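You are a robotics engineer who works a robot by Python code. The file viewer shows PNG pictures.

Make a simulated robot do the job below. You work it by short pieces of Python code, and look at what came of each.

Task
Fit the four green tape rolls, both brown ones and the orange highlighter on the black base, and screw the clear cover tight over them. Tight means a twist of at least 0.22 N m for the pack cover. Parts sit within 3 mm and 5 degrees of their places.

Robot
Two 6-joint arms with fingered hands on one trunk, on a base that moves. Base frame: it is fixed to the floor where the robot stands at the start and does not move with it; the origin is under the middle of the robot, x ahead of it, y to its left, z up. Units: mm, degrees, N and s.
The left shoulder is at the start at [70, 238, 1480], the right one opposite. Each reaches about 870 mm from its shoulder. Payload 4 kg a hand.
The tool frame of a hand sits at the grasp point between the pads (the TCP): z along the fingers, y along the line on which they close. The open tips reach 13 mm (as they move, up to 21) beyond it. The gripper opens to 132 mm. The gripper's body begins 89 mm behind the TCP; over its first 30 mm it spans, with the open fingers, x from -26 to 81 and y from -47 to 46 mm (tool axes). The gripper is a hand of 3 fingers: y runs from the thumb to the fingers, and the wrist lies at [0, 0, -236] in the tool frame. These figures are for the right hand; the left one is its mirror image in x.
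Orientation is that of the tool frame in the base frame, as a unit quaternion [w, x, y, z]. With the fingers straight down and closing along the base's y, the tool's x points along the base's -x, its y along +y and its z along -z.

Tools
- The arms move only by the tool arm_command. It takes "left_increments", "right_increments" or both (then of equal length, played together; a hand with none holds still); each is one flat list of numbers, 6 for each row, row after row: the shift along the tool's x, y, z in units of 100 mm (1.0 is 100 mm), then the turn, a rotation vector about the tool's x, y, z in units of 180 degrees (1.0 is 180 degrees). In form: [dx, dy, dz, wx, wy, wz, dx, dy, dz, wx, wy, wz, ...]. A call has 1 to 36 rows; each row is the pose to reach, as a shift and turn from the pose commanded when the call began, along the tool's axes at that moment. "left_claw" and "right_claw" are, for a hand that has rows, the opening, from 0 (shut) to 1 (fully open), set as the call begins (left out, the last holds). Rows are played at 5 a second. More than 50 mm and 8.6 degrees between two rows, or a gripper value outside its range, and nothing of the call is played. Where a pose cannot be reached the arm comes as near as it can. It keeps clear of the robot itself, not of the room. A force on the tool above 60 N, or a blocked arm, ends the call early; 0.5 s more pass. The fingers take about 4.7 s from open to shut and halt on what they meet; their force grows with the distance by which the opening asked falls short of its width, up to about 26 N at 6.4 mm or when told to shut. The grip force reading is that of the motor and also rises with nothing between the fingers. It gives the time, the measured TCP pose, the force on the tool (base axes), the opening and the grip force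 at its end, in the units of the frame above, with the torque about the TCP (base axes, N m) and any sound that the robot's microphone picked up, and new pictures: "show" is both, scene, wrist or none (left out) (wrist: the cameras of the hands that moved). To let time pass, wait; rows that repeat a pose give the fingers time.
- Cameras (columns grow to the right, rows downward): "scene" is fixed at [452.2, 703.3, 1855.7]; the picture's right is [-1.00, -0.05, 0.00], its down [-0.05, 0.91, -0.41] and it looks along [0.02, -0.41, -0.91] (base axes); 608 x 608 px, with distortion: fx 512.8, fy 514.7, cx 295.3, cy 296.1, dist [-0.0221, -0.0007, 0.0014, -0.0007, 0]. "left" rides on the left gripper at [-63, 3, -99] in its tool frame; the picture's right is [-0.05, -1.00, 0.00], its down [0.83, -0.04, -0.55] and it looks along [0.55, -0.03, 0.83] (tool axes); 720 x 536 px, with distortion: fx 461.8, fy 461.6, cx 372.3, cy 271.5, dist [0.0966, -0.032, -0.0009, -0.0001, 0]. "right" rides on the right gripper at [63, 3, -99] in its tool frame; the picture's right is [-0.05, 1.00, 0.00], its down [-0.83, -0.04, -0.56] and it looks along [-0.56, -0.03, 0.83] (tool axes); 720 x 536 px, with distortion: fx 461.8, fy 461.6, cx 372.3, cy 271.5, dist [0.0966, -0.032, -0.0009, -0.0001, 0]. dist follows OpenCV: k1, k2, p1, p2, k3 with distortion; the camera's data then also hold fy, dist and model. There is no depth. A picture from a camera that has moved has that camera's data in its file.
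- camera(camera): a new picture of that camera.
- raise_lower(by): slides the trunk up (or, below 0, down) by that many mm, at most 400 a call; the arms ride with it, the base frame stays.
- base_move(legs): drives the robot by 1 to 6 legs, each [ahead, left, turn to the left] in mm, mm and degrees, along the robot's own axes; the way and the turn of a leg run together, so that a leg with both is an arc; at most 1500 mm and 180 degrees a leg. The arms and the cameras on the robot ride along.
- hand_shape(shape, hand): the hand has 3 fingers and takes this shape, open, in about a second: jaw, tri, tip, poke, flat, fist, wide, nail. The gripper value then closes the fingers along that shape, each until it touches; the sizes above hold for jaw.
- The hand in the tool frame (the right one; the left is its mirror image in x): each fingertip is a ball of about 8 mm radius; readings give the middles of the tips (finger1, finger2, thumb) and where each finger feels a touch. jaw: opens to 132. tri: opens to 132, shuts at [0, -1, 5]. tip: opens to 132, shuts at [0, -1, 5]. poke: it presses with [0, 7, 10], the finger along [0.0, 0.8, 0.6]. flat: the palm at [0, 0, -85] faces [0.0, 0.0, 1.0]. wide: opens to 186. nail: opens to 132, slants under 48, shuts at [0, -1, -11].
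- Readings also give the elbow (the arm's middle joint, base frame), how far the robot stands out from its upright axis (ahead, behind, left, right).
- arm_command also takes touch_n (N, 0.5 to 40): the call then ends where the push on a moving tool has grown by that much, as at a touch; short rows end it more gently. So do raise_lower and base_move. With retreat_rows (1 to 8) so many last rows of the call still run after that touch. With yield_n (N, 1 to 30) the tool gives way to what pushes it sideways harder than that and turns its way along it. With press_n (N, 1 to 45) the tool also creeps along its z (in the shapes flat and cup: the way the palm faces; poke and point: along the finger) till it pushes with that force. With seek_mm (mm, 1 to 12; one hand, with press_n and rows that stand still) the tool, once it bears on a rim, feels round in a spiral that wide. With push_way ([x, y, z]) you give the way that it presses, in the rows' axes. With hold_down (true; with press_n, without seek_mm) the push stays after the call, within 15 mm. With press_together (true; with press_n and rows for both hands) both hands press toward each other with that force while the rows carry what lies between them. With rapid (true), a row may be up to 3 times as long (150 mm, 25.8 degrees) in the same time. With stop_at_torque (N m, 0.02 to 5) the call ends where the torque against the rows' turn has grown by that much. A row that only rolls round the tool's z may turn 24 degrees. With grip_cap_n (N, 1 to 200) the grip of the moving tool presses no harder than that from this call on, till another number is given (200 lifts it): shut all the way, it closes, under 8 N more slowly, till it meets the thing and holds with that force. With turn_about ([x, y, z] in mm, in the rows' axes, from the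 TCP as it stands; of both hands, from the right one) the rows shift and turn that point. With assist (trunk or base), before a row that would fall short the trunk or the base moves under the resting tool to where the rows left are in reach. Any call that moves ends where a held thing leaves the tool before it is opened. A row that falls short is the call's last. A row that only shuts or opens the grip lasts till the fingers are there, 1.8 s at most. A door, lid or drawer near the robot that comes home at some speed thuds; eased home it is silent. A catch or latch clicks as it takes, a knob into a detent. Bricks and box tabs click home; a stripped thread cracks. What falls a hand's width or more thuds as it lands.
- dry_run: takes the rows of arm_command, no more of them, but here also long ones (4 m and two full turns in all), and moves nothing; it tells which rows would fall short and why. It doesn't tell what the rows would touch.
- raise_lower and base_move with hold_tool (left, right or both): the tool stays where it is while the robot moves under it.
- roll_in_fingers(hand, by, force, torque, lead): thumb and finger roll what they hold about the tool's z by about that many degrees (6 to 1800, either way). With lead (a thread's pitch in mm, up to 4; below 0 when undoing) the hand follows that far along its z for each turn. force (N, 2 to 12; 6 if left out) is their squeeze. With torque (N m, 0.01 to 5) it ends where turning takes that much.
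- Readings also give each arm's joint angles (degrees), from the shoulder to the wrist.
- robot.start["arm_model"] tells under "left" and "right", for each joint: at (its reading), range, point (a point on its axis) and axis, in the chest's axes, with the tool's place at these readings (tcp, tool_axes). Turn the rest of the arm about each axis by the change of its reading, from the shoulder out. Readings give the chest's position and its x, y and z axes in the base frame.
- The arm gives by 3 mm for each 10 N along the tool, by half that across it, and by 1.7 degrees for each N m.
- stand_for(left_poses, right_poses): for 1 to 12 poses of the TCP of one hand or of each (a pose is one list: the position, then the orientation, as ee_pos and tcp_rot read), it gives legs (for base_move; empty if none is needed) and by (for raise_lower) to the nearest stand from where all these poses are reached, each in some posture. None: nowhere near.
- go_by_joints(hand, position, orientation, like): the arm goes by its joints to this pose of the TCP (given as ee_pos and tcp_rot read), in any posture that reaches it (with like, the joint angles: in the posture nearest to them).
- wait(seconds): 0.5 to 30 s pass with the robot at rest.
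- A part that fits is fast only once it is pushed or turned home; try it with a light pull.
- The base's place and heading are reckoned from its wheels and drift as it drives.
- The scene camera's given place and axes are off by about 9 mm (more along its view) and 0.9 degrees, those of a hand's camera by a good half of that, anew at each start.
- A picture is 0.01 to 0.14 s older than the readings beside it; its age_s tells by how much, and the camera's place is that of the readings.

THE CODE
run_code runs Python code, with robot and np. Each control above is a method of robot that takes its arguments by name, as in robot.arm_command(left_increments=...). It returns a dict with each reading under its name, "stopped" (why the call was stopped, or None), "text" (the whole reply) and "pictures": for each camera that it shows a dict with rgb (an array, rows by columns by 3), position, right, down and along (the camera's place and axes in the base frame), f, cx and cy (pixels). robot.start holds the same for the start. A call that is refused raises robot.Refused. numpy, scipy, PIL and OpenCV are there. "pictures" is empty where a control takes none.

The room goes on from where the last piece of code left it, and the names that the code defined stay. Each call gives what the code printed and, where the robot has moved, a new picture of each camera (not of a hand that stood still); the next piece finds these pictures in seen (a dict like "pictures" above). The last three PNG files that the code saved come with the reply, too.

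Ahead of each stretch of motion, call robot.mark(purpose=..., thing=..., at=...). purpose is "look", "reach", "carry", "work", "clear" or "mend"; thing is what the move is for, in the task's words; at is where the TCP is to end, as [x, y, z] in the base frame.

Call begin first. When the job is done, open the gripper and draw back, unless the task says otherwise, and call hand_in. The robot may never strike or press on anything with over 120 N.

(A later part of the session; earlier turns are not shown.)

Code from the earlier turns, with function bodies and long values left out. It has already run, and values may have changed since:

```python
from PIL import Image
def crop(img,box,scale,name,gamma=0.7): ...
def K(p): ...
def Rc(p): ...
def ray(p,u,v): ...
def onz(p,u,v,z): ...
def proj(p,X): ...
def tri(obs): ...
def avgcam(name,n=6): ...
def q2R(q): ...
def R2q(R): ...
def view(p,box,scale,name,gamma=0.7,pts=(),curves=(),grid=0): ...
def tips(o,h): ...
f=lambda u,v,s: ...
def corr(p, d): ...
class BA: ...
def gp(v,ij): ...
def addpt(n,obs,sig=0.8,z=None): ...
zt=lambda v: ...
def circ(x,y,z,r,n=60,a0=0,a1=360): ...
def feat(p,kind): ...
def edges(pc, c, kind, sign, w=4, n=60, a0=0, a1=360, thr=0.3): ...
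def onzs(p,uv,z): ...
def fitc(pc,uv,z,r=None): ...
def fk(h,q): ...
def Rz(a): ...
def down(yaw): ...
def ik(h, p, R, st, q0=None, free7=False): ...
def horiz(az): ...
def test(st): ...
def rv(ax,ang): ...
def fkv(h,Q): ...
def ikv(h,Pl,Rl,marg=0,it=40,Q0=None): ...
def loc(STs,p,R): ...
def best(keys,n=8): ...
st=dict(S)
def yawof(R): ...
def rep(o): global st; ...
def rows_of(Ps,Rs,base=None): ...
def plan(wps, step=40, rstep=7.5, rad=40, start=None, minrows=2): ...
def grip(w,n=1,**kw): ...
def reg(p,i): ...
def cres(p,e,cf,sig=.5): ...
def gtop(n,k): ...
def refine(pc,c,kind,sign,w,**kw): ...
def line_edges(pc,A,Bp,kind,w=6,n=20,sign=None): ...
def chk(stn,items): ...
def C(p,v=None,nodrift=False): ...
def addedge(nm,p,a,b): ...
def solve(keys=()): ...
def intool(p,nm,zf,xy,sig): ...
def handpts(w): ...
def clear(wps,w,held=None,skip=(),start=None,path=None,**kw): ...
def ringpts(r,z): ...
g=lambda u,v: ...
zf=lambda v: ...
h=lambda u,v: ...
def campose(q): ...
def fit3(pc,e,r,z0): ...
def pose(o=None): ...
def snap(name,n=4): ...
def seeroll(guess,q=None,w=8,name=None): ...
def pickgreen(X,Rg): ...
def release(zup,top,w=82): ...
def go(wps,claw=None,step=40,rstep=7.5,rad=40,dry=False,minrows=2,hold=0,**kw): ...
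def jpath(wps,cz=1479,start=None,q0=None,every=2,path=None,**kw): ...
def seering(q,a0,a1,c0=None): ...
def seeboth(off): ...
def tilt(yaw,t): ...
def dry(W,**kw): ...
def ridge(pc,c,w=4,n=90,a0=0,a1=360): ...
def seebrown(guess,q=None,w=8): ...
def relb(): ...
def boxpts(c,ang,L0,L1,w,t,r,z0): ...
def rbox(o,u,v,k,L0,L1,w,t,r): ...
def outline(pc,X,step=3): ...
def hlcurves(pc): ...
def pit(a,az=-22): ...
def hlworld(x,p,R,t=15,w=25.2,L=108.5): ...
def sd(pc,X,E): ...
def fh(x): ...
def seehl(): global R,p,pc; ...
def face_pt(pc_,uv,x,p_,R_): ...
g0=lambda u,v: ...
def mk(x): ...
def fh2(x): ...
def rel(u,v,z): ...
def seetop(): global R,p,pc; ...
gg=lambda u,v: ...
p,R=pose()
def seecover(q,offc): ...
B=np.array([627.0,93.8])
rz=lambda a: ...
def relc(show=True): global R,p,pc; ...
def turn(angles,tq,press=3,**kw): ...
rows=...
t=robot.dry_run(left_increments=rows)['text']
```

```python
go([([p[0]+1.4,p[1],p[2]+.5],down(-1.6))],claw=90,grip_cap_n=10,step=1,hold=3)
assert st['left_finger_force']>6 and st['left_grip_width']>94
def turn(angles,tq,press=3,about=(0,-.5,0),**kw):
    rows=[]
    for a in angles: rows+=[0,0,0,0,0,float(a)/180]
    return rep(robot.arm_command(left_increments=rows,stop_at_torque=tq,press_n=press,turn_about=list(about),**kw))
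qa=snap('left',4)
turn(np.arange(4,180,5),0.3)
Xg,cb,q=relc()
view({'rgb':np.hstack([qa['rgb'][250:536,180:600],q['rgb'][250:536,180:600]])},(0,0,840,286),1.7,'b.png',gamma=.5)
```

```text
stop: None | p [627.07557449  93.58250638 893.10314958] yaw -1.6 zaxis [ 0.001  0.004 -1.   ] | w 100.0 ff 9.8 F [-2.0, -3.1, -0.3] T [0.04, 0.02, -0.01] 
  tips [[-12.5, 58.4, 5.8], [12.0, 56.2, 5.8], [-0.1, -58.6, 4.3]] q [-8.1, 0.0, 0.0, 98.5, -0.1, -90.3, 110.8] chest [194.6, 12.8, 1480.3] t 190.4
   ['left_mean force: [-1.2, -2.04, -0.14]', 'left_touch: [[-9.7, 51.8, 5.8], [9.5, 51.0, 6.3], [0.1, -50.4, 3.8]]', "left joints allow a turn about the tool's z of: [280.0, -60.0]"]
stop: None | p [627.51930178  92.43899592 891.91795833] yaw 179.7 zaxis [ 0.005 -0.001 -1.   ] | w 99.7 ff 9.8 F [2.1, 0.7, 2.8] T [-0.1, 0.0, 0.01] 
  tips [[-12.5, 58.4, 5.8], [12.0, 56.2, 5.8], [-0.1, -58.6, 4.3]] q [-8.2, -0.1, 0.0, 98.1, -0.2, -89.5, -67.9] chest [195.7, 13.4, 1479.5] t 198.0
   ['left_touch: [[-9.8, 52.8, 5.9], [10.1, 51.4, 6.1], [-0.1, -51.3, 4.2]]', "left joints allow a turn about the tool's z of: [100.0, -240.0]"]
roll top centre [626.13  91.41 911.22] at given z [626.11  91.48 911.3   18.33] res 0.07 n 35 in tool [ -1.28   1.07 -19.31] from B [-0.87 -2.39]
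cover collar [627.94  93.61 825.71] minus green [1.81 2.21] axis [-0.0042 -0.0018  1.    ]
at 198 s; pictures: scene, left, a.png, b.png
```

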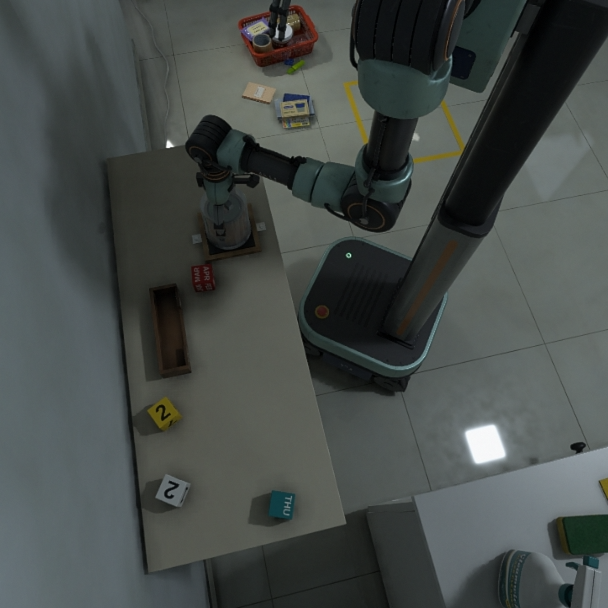

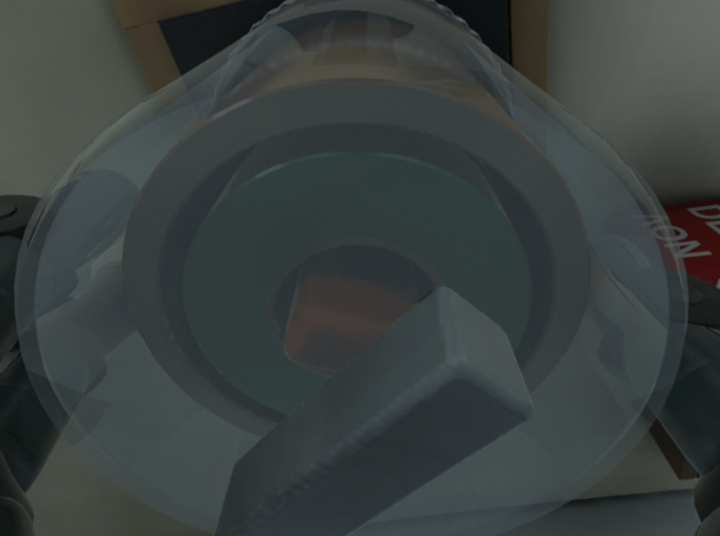

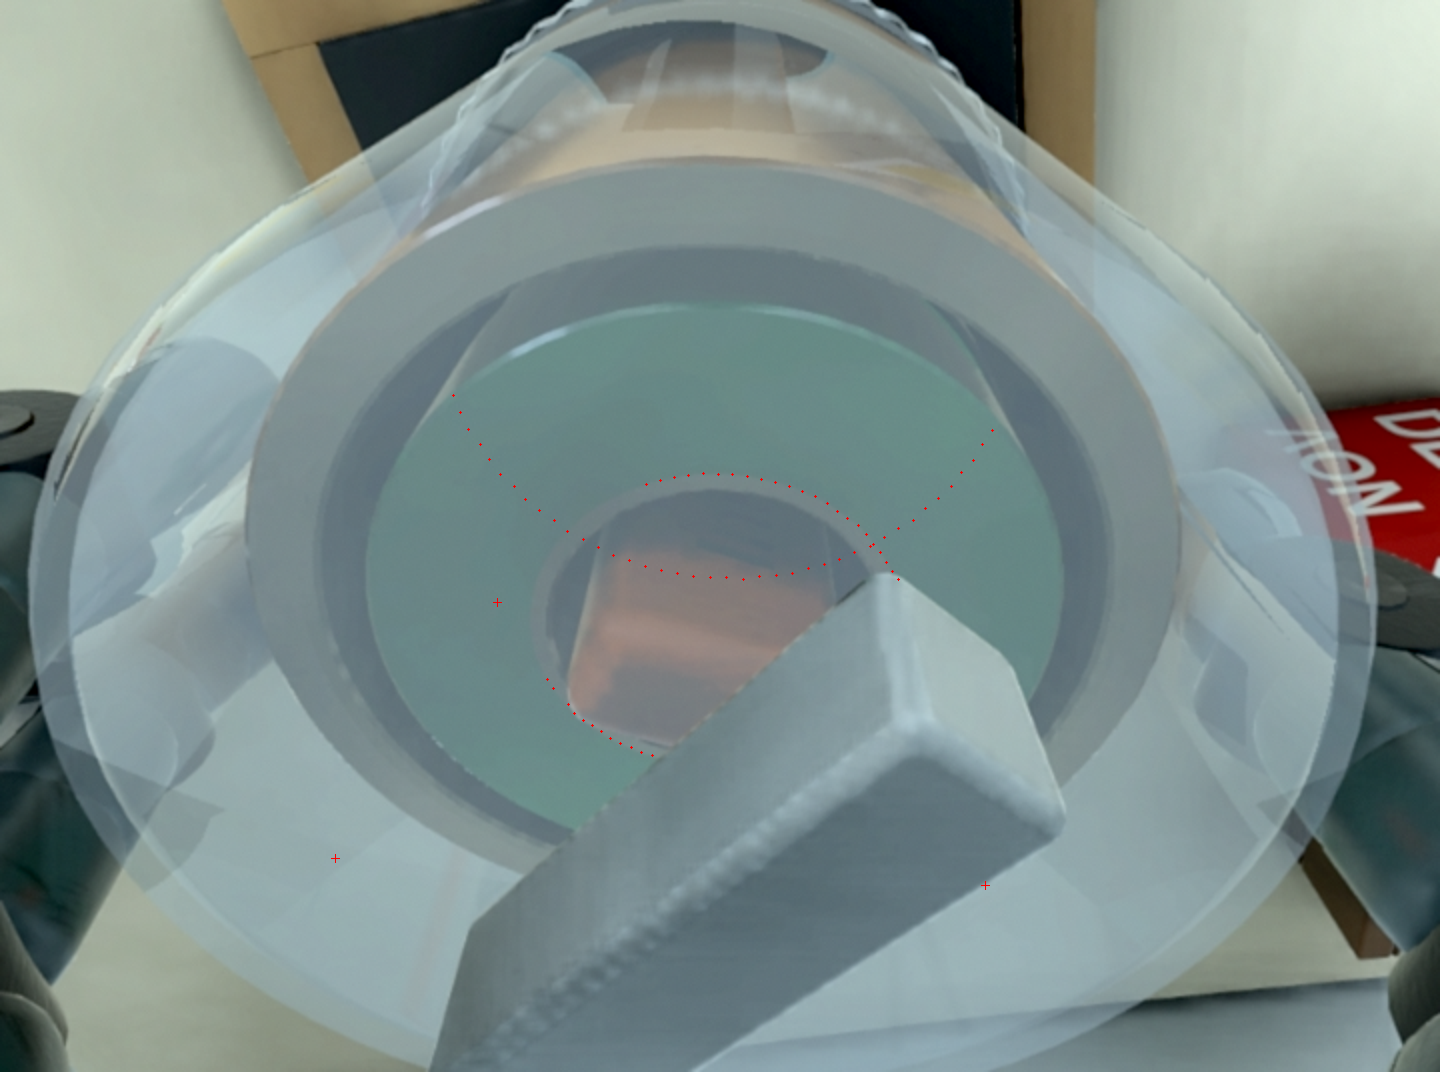

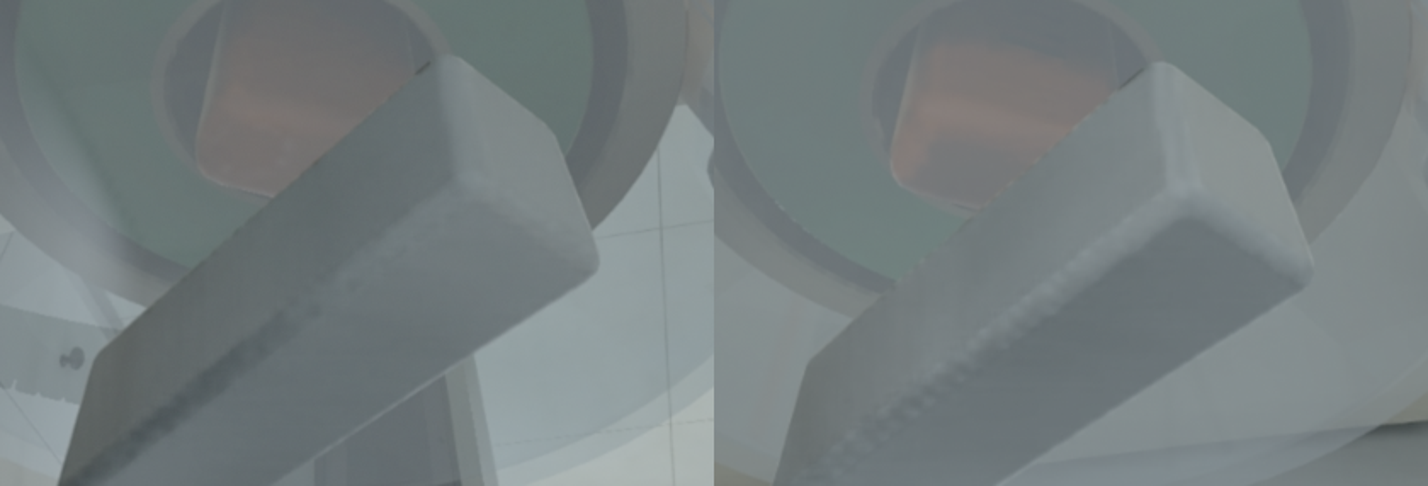

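```python
robot.mark(purpose='work',thing='clear cover',at=[627,93.8,891])
o=turn(np.arange(3,97,3),0.3,about=(-1,1,0),show='wrist')
print(st['text'])
```

```text
stop: stopped in row 11 (left hand): the torque grew by the amount asked; the commanded pose is now the measured one | p [627.48710099  93.71902205 891.5559245 ] yaw 151.0 zaxis [ 0.002 -0.001 -1.   ] | w 98.6 ff 10.3 F [0.6, 0.8, 0.4] T [-0.01, -0.05, 0.07] 
  tips [[-11.9, 58.1, 4.8], [12.6, 57.4, 5.0], [-0.1, -58.6, 4.3]] q [-8.0, 0.0, 0.0, 97.9, -0.1, -89.7, -96.6] chest [196.0, 13.3, 1479.5] t 201.4
   ['left_touch: [[-10.3, 52.1, 5.1], [10.4, 50.8, 5.2], [0.0, -51.6, 3.9]]', "left joints allow a turn about the tool's z of: [70.0, -260.0]", 'stopped in row 11 (left hand): the torque grew by the amount asked; the commanded pose is now the measured one']
clock: 201.4
left_ee_pos: [627.6, 92.3, 892.0]
left_tcp_rot: [0.0, 0.968, -0.249, 0.001]
left_ft_force: [0.6, 0.8, 0.4]
left_ft_torque: [-0.01, -0.05, 0.07]
left_grip_width: 98.6
left_finger_force: 10.3
left_shape: jaw
left_fingertips: [[-11.9, 58.1, 4.8], [12.6, 57.4, 5.0], [-0.1, -58.6, 4.3]]
left_touch: [[-10.3, 52.1, 5.1], [10.4, 50.8, 5.2], [0.0, -51.6, 3.9]]
left_joint angles: [-8.0, 0.0, 0.0, 97.9, -0.1, -89.7, -96.6]
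left_elbow: [333.9, 211.3, 1157.0]
right_ee_pos: [502.2, -370.3, 1031.6]
right_tcp_rot: [-0.001, 0.193, 0.981, -0.001]
right_ft_force: [-0.7, -0.4, -0.5]
right_ft_torque: [0.0, -0.02, 0.0]
right_grip_width: 132.0
right_finger_force: 0.1
right_shape: jaw
right_fingertips: [[12.2, 73.9, 5.2], [-12.7, 74.1, 4.8], [0.0, -75.0, 4.6]]
right_joint angles: [5.8, 0.0, 0.0, 108.9, 0.0, -114.8, -90.0]
right_elbow: [224.1, -255.3, 1164.2]
left joints allow a turn about the tool's z of: [70.0, -260.0]
trunk travel left (down, up): [-926.0, 14.0]
robot x, y, heading: [190.1, 14.1, -22.3]
stands out: [472.0, 251.0, 316.0, 323.0]
chest position: [196.0, 13.3, 1479.5]
chest axes: [[0.925, -0.3798, -0.0018], [0.3798, 0.925, -0.0003], [0.0018, -0.0005, 1.0]]
stopped in row 11 (left hand): the torque grew by the amount asked; the commanded pose is now the measured one
at 201 s; pictures: scene, left
```

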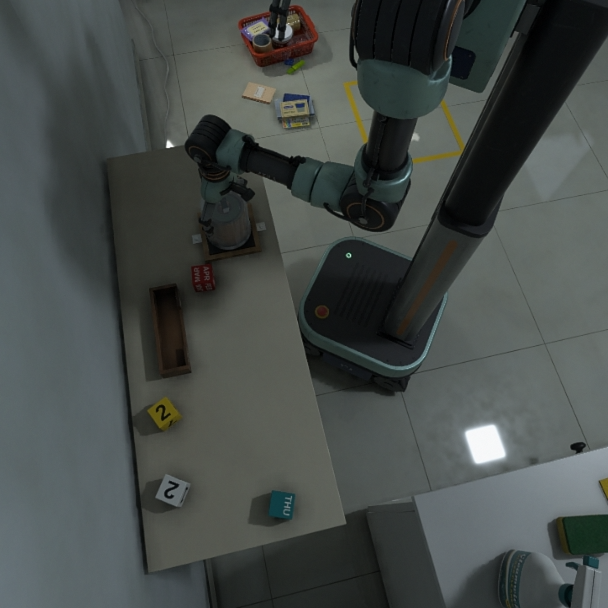

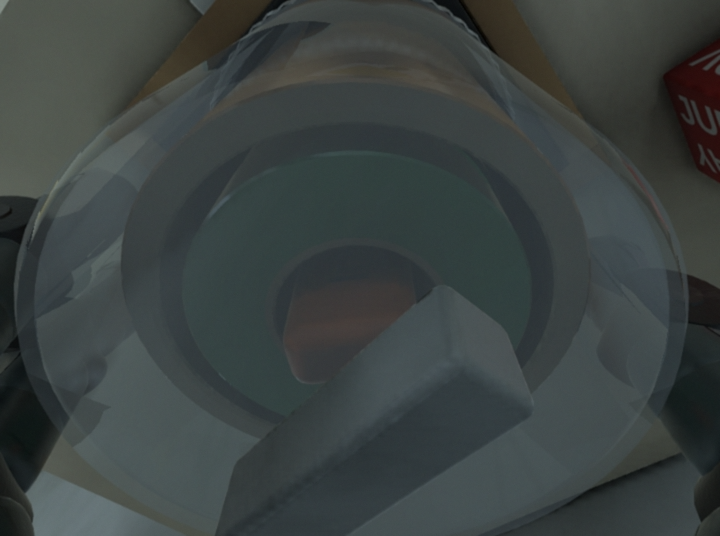

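```python
pic_before=seen['left']
o=turn(list(np.arange(0.5,6.1,0.5))+[6,6,6],0.28,about=(-1,1,0),show='wrist')
print([l for l in st['text'].split('\n') if 'left_f' in l or 'sound' in l or 'stopp' in l or 'mean' in l])
```

```text
stop: stopped in row 5 (left hand): the torque grew by the amount asked; the commanded pose is now the measured one | p [627.08729284  92.23723969 890.8208222 ] yaw 150.0 zaxis [ 0.001 -0.001 -1.   ] | w 98.6 ff 9.9 F [1.1, 1.0, -0.2] T [0.0, -0.03, 0.17] 
  tips [[-11.9, 58.1, 4.8], [12.6, 57.4, 5.0], [-0.1, -58.6, 4.3]] q [-8.0, 0.0, 0.0, 97.9, -0.1, -89.7, -97.6] chest [195.9, 13.4, 1479.5] t 203.2
   ['left_touch: [[-10.3, 51.9, 5.0], [10.3, 51.3, 4.9], [0.1, -50.9, 3.7]]', "left joints allow a turn about the tool's z of: [70.0, -270.0]", 'stopped in row 5 (left hand): the torque grew by the amount asked; the commanded pose is now the measured one']
['left_ft_force: [1.1, 1.0, -0.2]', 'left_ft_torque: [0.0, -0.03, 0.17]', 'left_finger_force: 9.9', 'left_fingertips: [[-11.9, 58.1, 4.8], [12.6, 57.4, 5.0], [-0.1, -58.6, 4.3]]', 'stopped in row 5 (left hand): the torque grew by the amount asked; the commanded pose is now the measured one']
at 203 s; pictures: scene
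```

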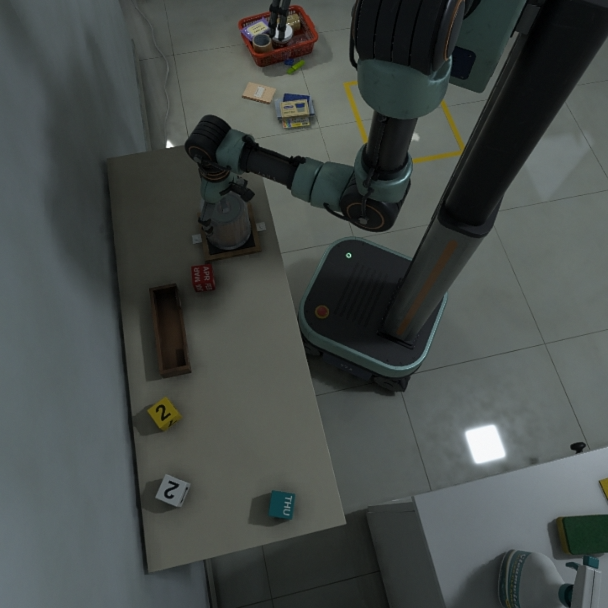

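```python
print(relc())
print(pose())
```

```text
roll top centre [625.09  92.27 911.17] at given z [625.35  92.41 911.3   18.51] res 0.11 n 27 in tool [ -1.71   0.98 -20.35] from B [-1.91 -1.53]
cover collar [627.89  93.21 824.62] minus green [2.8  0.94] axis [-0.0023 -0.0019  1.    ]
(array([625.08785896,  92.26727119, 911.16939966]), array([627.88612566,  93.20518757, 824.61656741]), {'position': array([570.9, 120.9, 989.4]), 'right': array([ 4.530e-01,  8.916e-01, -2.000e-04]), 'down': array([ 0.7406, -0.3761,  0.5568]), 'along': array([ 0.4963, -0.2524, -0.8306]), 'f': 461.8, 'cx': 372.3, 'cy': 271.5, 'fy': 461.6, 'dist': array([ 0.0966, -0.032 , -0.0009, -0.0001,  0.    ]), 'model': 'radial', 'age_s': 0.081, 'rgb': array([[[122.2, 132.4, 124.6],
        [122.5, 133.1, 124.8],
        [122.4, 133.2, 124.9],
        ...,
        [ 46.9,  48.2,  44. ],
        [ 46.6,  47.7,  43. ],
        [ 45.8,  47.5,  42.6]],

       [[121.7, 132.4, 124.4],
        [121.8, 132.6, 124.6],
        [121.8, 132.9, 124.5],
        ...,
        [ 45.7,  47.2,  42.9],
        [ 45.8,  47.5,  43. ],
        [ 45. ,  47. ,  42.1]],

       [[121.7, 132.6, 124.7],
        [121.8, 132.7, 124.7],
        [122.2, 133.2, 125. ],
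        ...,
        [ 44.4,  46.2,  41.8],
        [ 44.3,  46.2,  41.7],
        [ 44.1,  46. ,  41.2]],

       ...,

       [[ 15.2,  22.2,  19.9],
        [ 15.8,  22.6,  20.7],
        [ 15.6,  22.2,  20.6],
        ...,
        [ 31.9,  37.4,  35.5],
        [ 30.5,  36. ,  34. ],
        [ 29.6,  35.1,  33.2]],

       [[ 15.6,  22.7,  20.3],
        [ 15.2,  22.4,  20.4],
        [ 15.2,  22.2,  20.5],
        ...,
        [ 30.9,  36.2,  34.5],
        [ 30. ,  35.8,  33.6],
        [ 28.9,  34.7,  32.8]],

       [[ 15.5,  22.4,  20.4],
        [ 15.1,  22.4,  20.6],
        [ 15. ,  22.3,  20.4],
        ...,
        [ 30.6,  35.8,  34.3],
        [ 29.3,  34.7,  33.1],
        [ 28.1,  33.9,  32.2]]], shape=(536, 720, 3)), 'cam': 'left', 'pose': (array([627.08729284,  92.23723969, 890.8208222 ]), array([[ 8.66139072e-01, -4.99800928e-01,  1.46318220e-03],
       [-4.99799289e-01, -8.66140195e-01, -1.35387614e-03],
       [ 1.94398946e-03,  4.41347602e-04, -9.99998013e-01]])), 'tips': array([[587.74882723,  47.8556073 , 886.02334056],
       [609.31938777,  36.21655208, 885.87065976],
       [656.29530501, 143.03721338, 886.49477338]])})
(array([627.08729284,  92.23723969, 890.8208222 ]), array([[ 8.66139072e-01, -4.99800928e-01,  1.46318220e-03],
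       [-4.99799289e-01, -8.66140195e-01, -1.35387614e-03],
       [ 1.94398946e-03,  4.41347602e-04, -9.99998013e-01]]))
at 203 s; pictures: a.png
```

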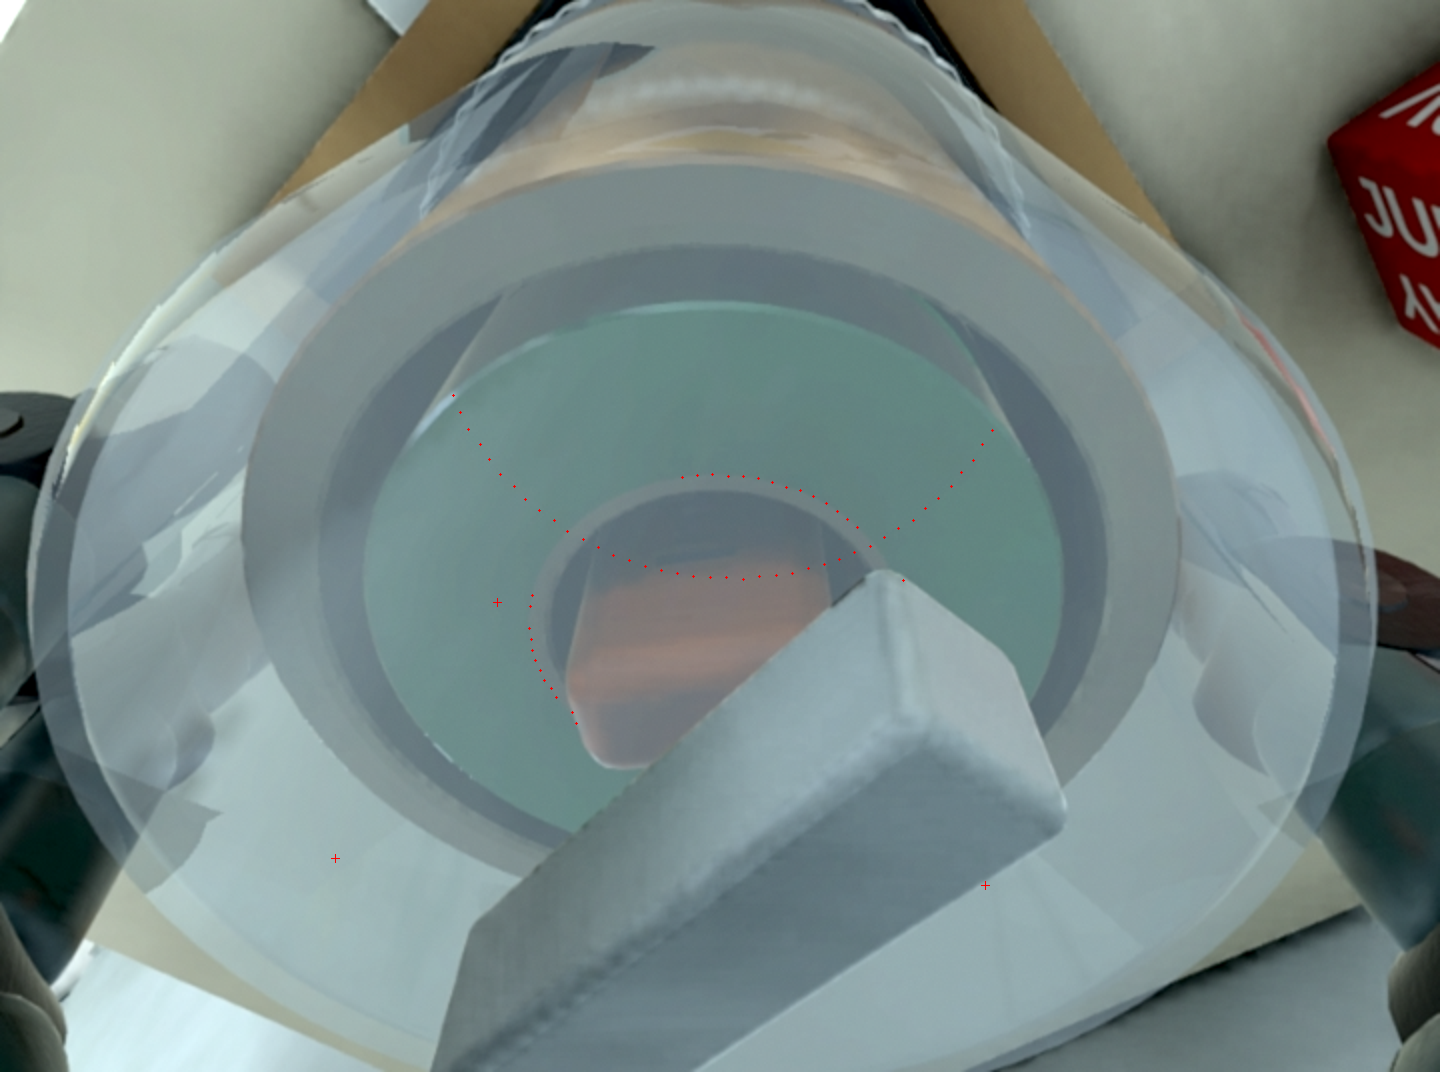

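```python
p,R=pose()
Rv=down(yawof(R))
end=np.array([560,115,1015.])
wps=[(np.array([p[0],p[1],985.]),Rv),(end,Rv)]
go(wps,dry=True,rad=15)
robot.mark(purpose='clear',thing='clear cover',at=end.tolist())
o=grip(118)
print(st['left_grip_width'],st['left_touch'])
```

```text
7 every row is in reach
left fingertips at the last pose, as now bent (base frame): [[521.0, 72.0, 1010.0], [542.0, 60.0, 1010.0], [590.0, 166.0, 1011.0]]
stop: None | p [626.84662632  92.012588   890.83567773] yaw 149.6 zaxis [ 0.002 -0.001 -1.   ] | w 117.3 ff 0.0 F [-0.7, 0.0, -1.0] T [-0.01, -0.01, -0.01] 
  tips [[-12.1, 67.1, 4.9], [12.1, 66.8, 4.8], [-0.1, -68.3, 3.5]] q [-7.9, -0.1, 0.0, 97.8, -0.1, -89.7, -98.0] chest [195.7, 13.0, 1479.5] t 204.6
   ['left_mean force: [0.17, 0.53, 0.17]', "left joints allow a turn about the tool's z of: [70.0, -270.0]"]
Traceback (most recent call last):
  File "code99", line 8, in <module>
    print(st['left_grip_width'],st['left_touch'])
                                ~~^^^^^^^^^^^^^^
KeyError: 'left_touch'
at 205 s; pictures: scene, left
```

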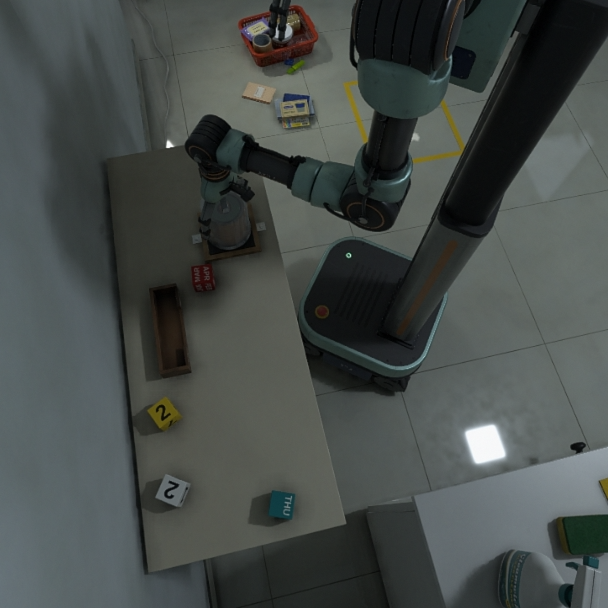

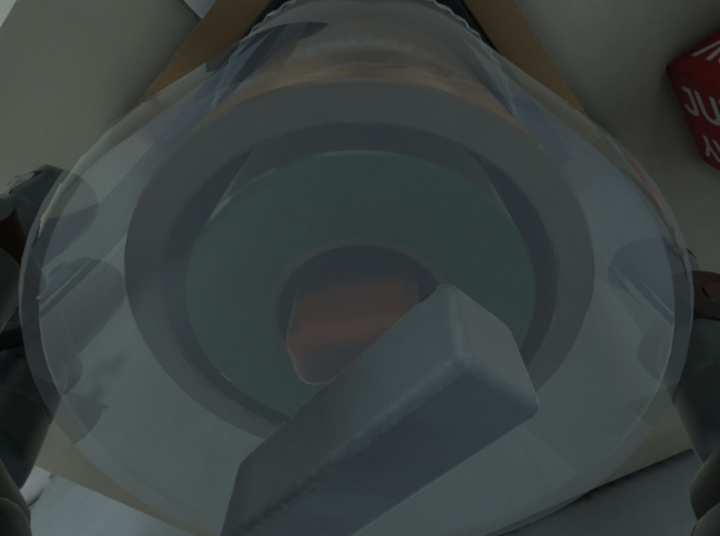

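```python
p,R=pose()
Rv=down(yawof(R))
wps=[(np.array([p[0],p[1],985.]),Rv),(end,Rv)]
o=go(wps,claw=132,rad=15,step=28)
q=snap('left',10); pc=C(q)
qq=dict(pc); qq['rgb']=np.clip((pc['rgb']-10)*1.8,0,255)
view(qq,(0,0,720,536),2,'a.png',gamma=.8)
s=snap('scene',10)
view(s,(170,160,300,310),7,'b.png',gamma=.6)
```

```text
stop: None | p [ 561.81892714  116.86843147 1015.46041223] yaw 149.6 zaxis [ 0.003 -0.    -1.   ] | w 131.7 ff 0.1 F [0.0, 0.0, 0.4] T [-0.01, 0.01, 0.0] 
  tips [[-11.8, 74.0, 5.4], [11.4, 74.2, 5.2], [0.7, -75.6, 3.9]] q [-18.7, -1.7, 0.0, 129.7, -1.8, -110.7, -99.2] chest [195.2, 13.0, 1479.5] t 206.7
   ["left joints allow a turn about the tool's z of: [70.0, -270.0]"]
at 207 s; pictures: scene, left, a.png, b.png
```

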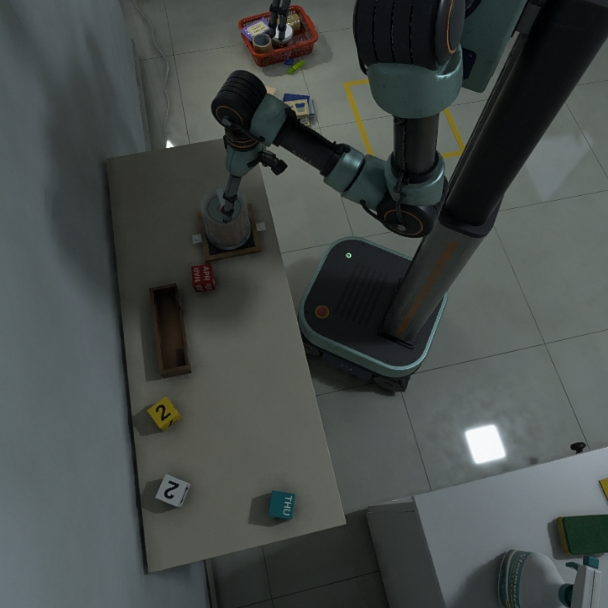

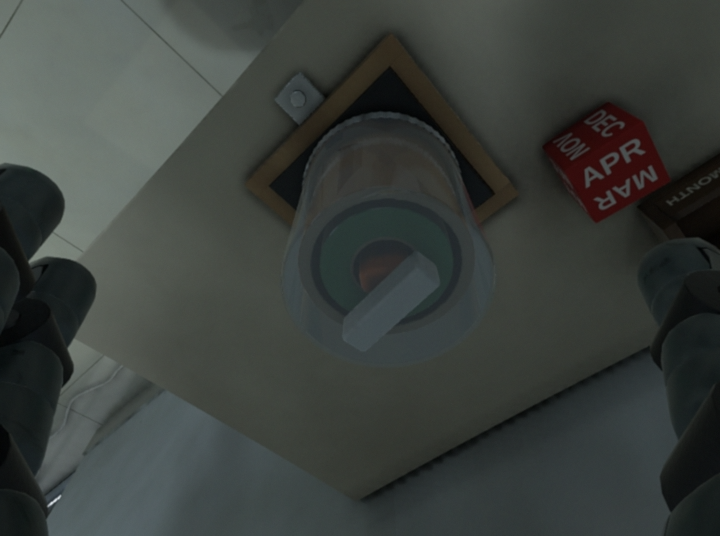

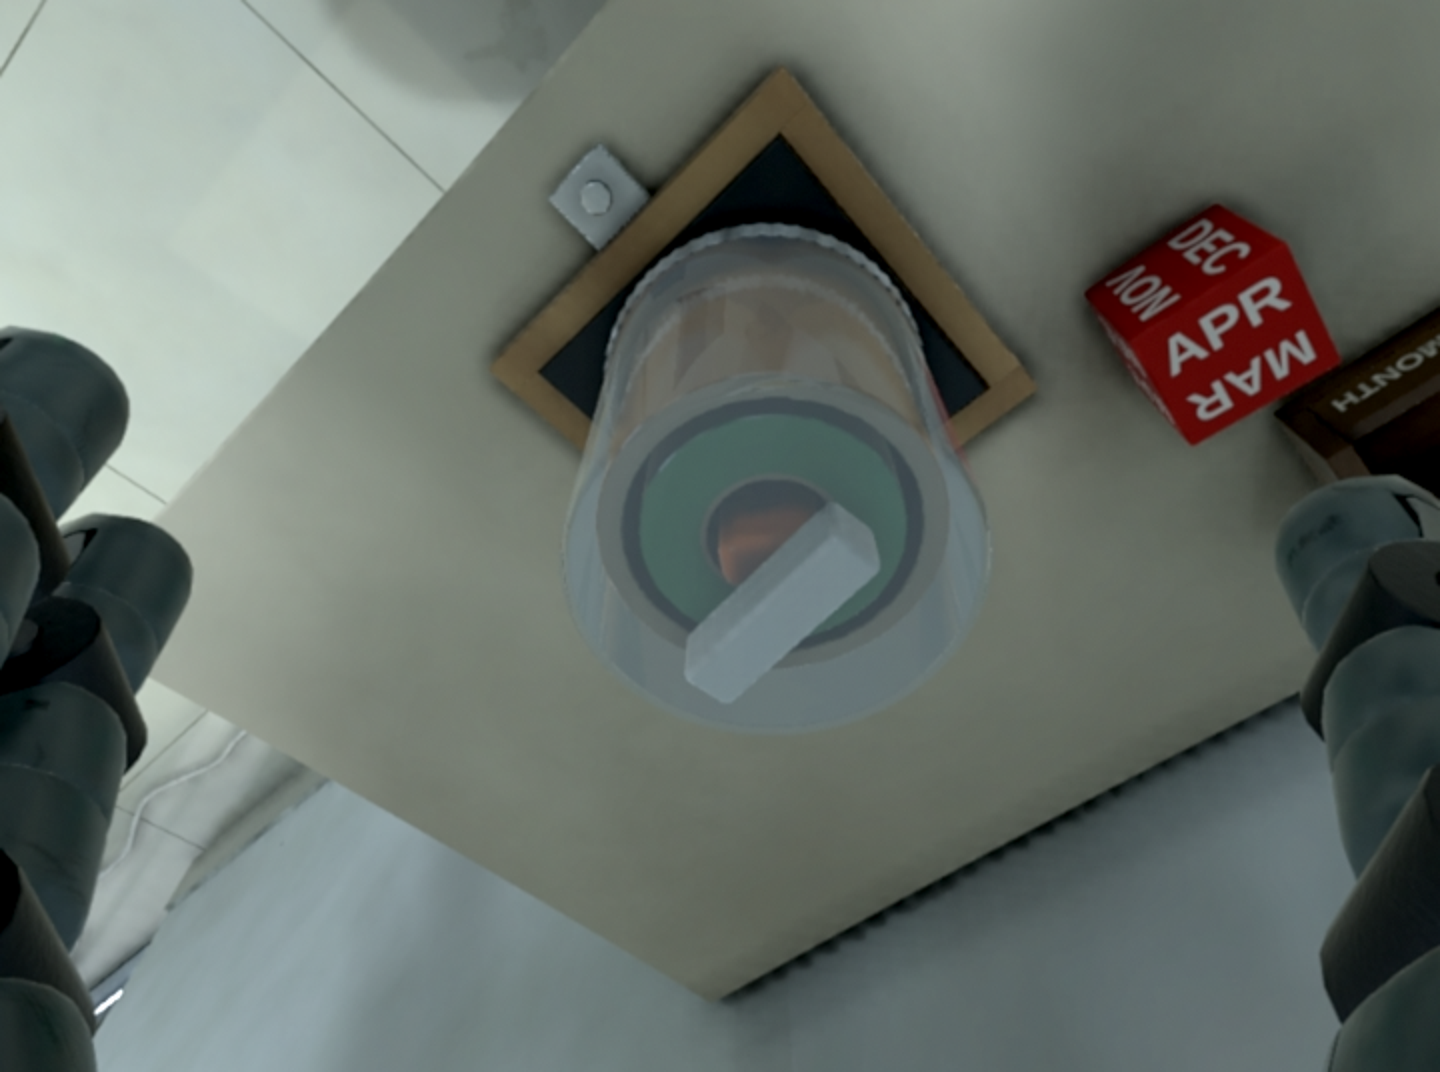

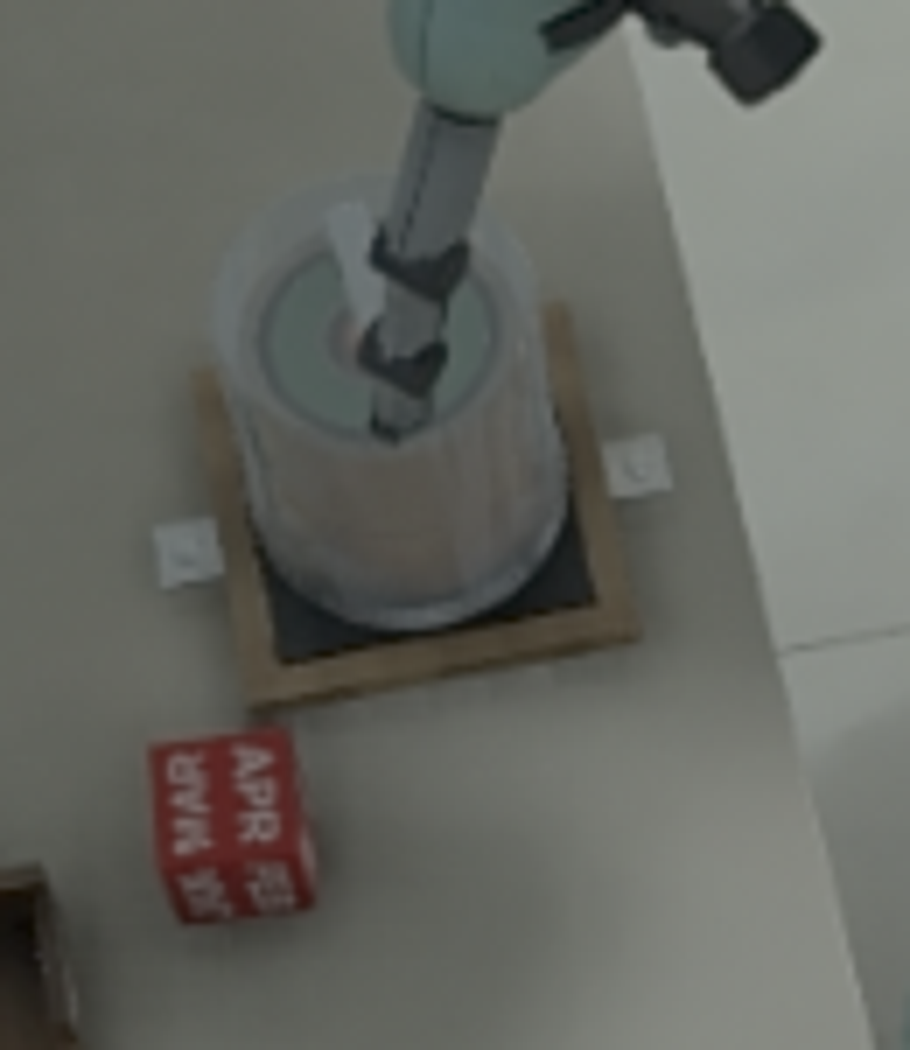

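```python
a=robot.start['pictures']['scene']['rgb']; b=s['rgb']
im=np.hstack([a,b]); im=(255*(np.clip(im,0,255)/255.)**.7).astype(np.uint8)
Image.fromarray(im).save('c.png')
try:
    seeroll([*B,911.3],q=q)
except Exception as e: print(e)
```

```text
roll top centre [625.68  94.79 912.21] at given z [626.09  94.6  911.3   18.33] res 0.15 n 49 in tool [ 66.   -13.12 103.43] from B [-1.32  0.99]
at 207 s; pictures: c.png
```

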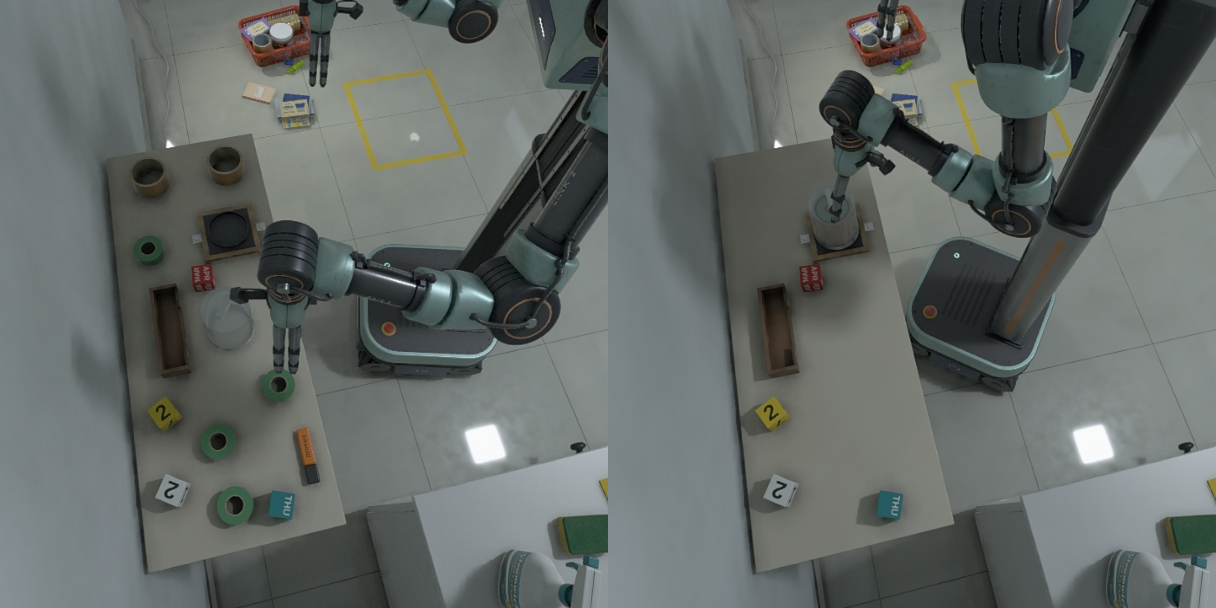

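Request:
hand_in()

```text
Handed in.
```

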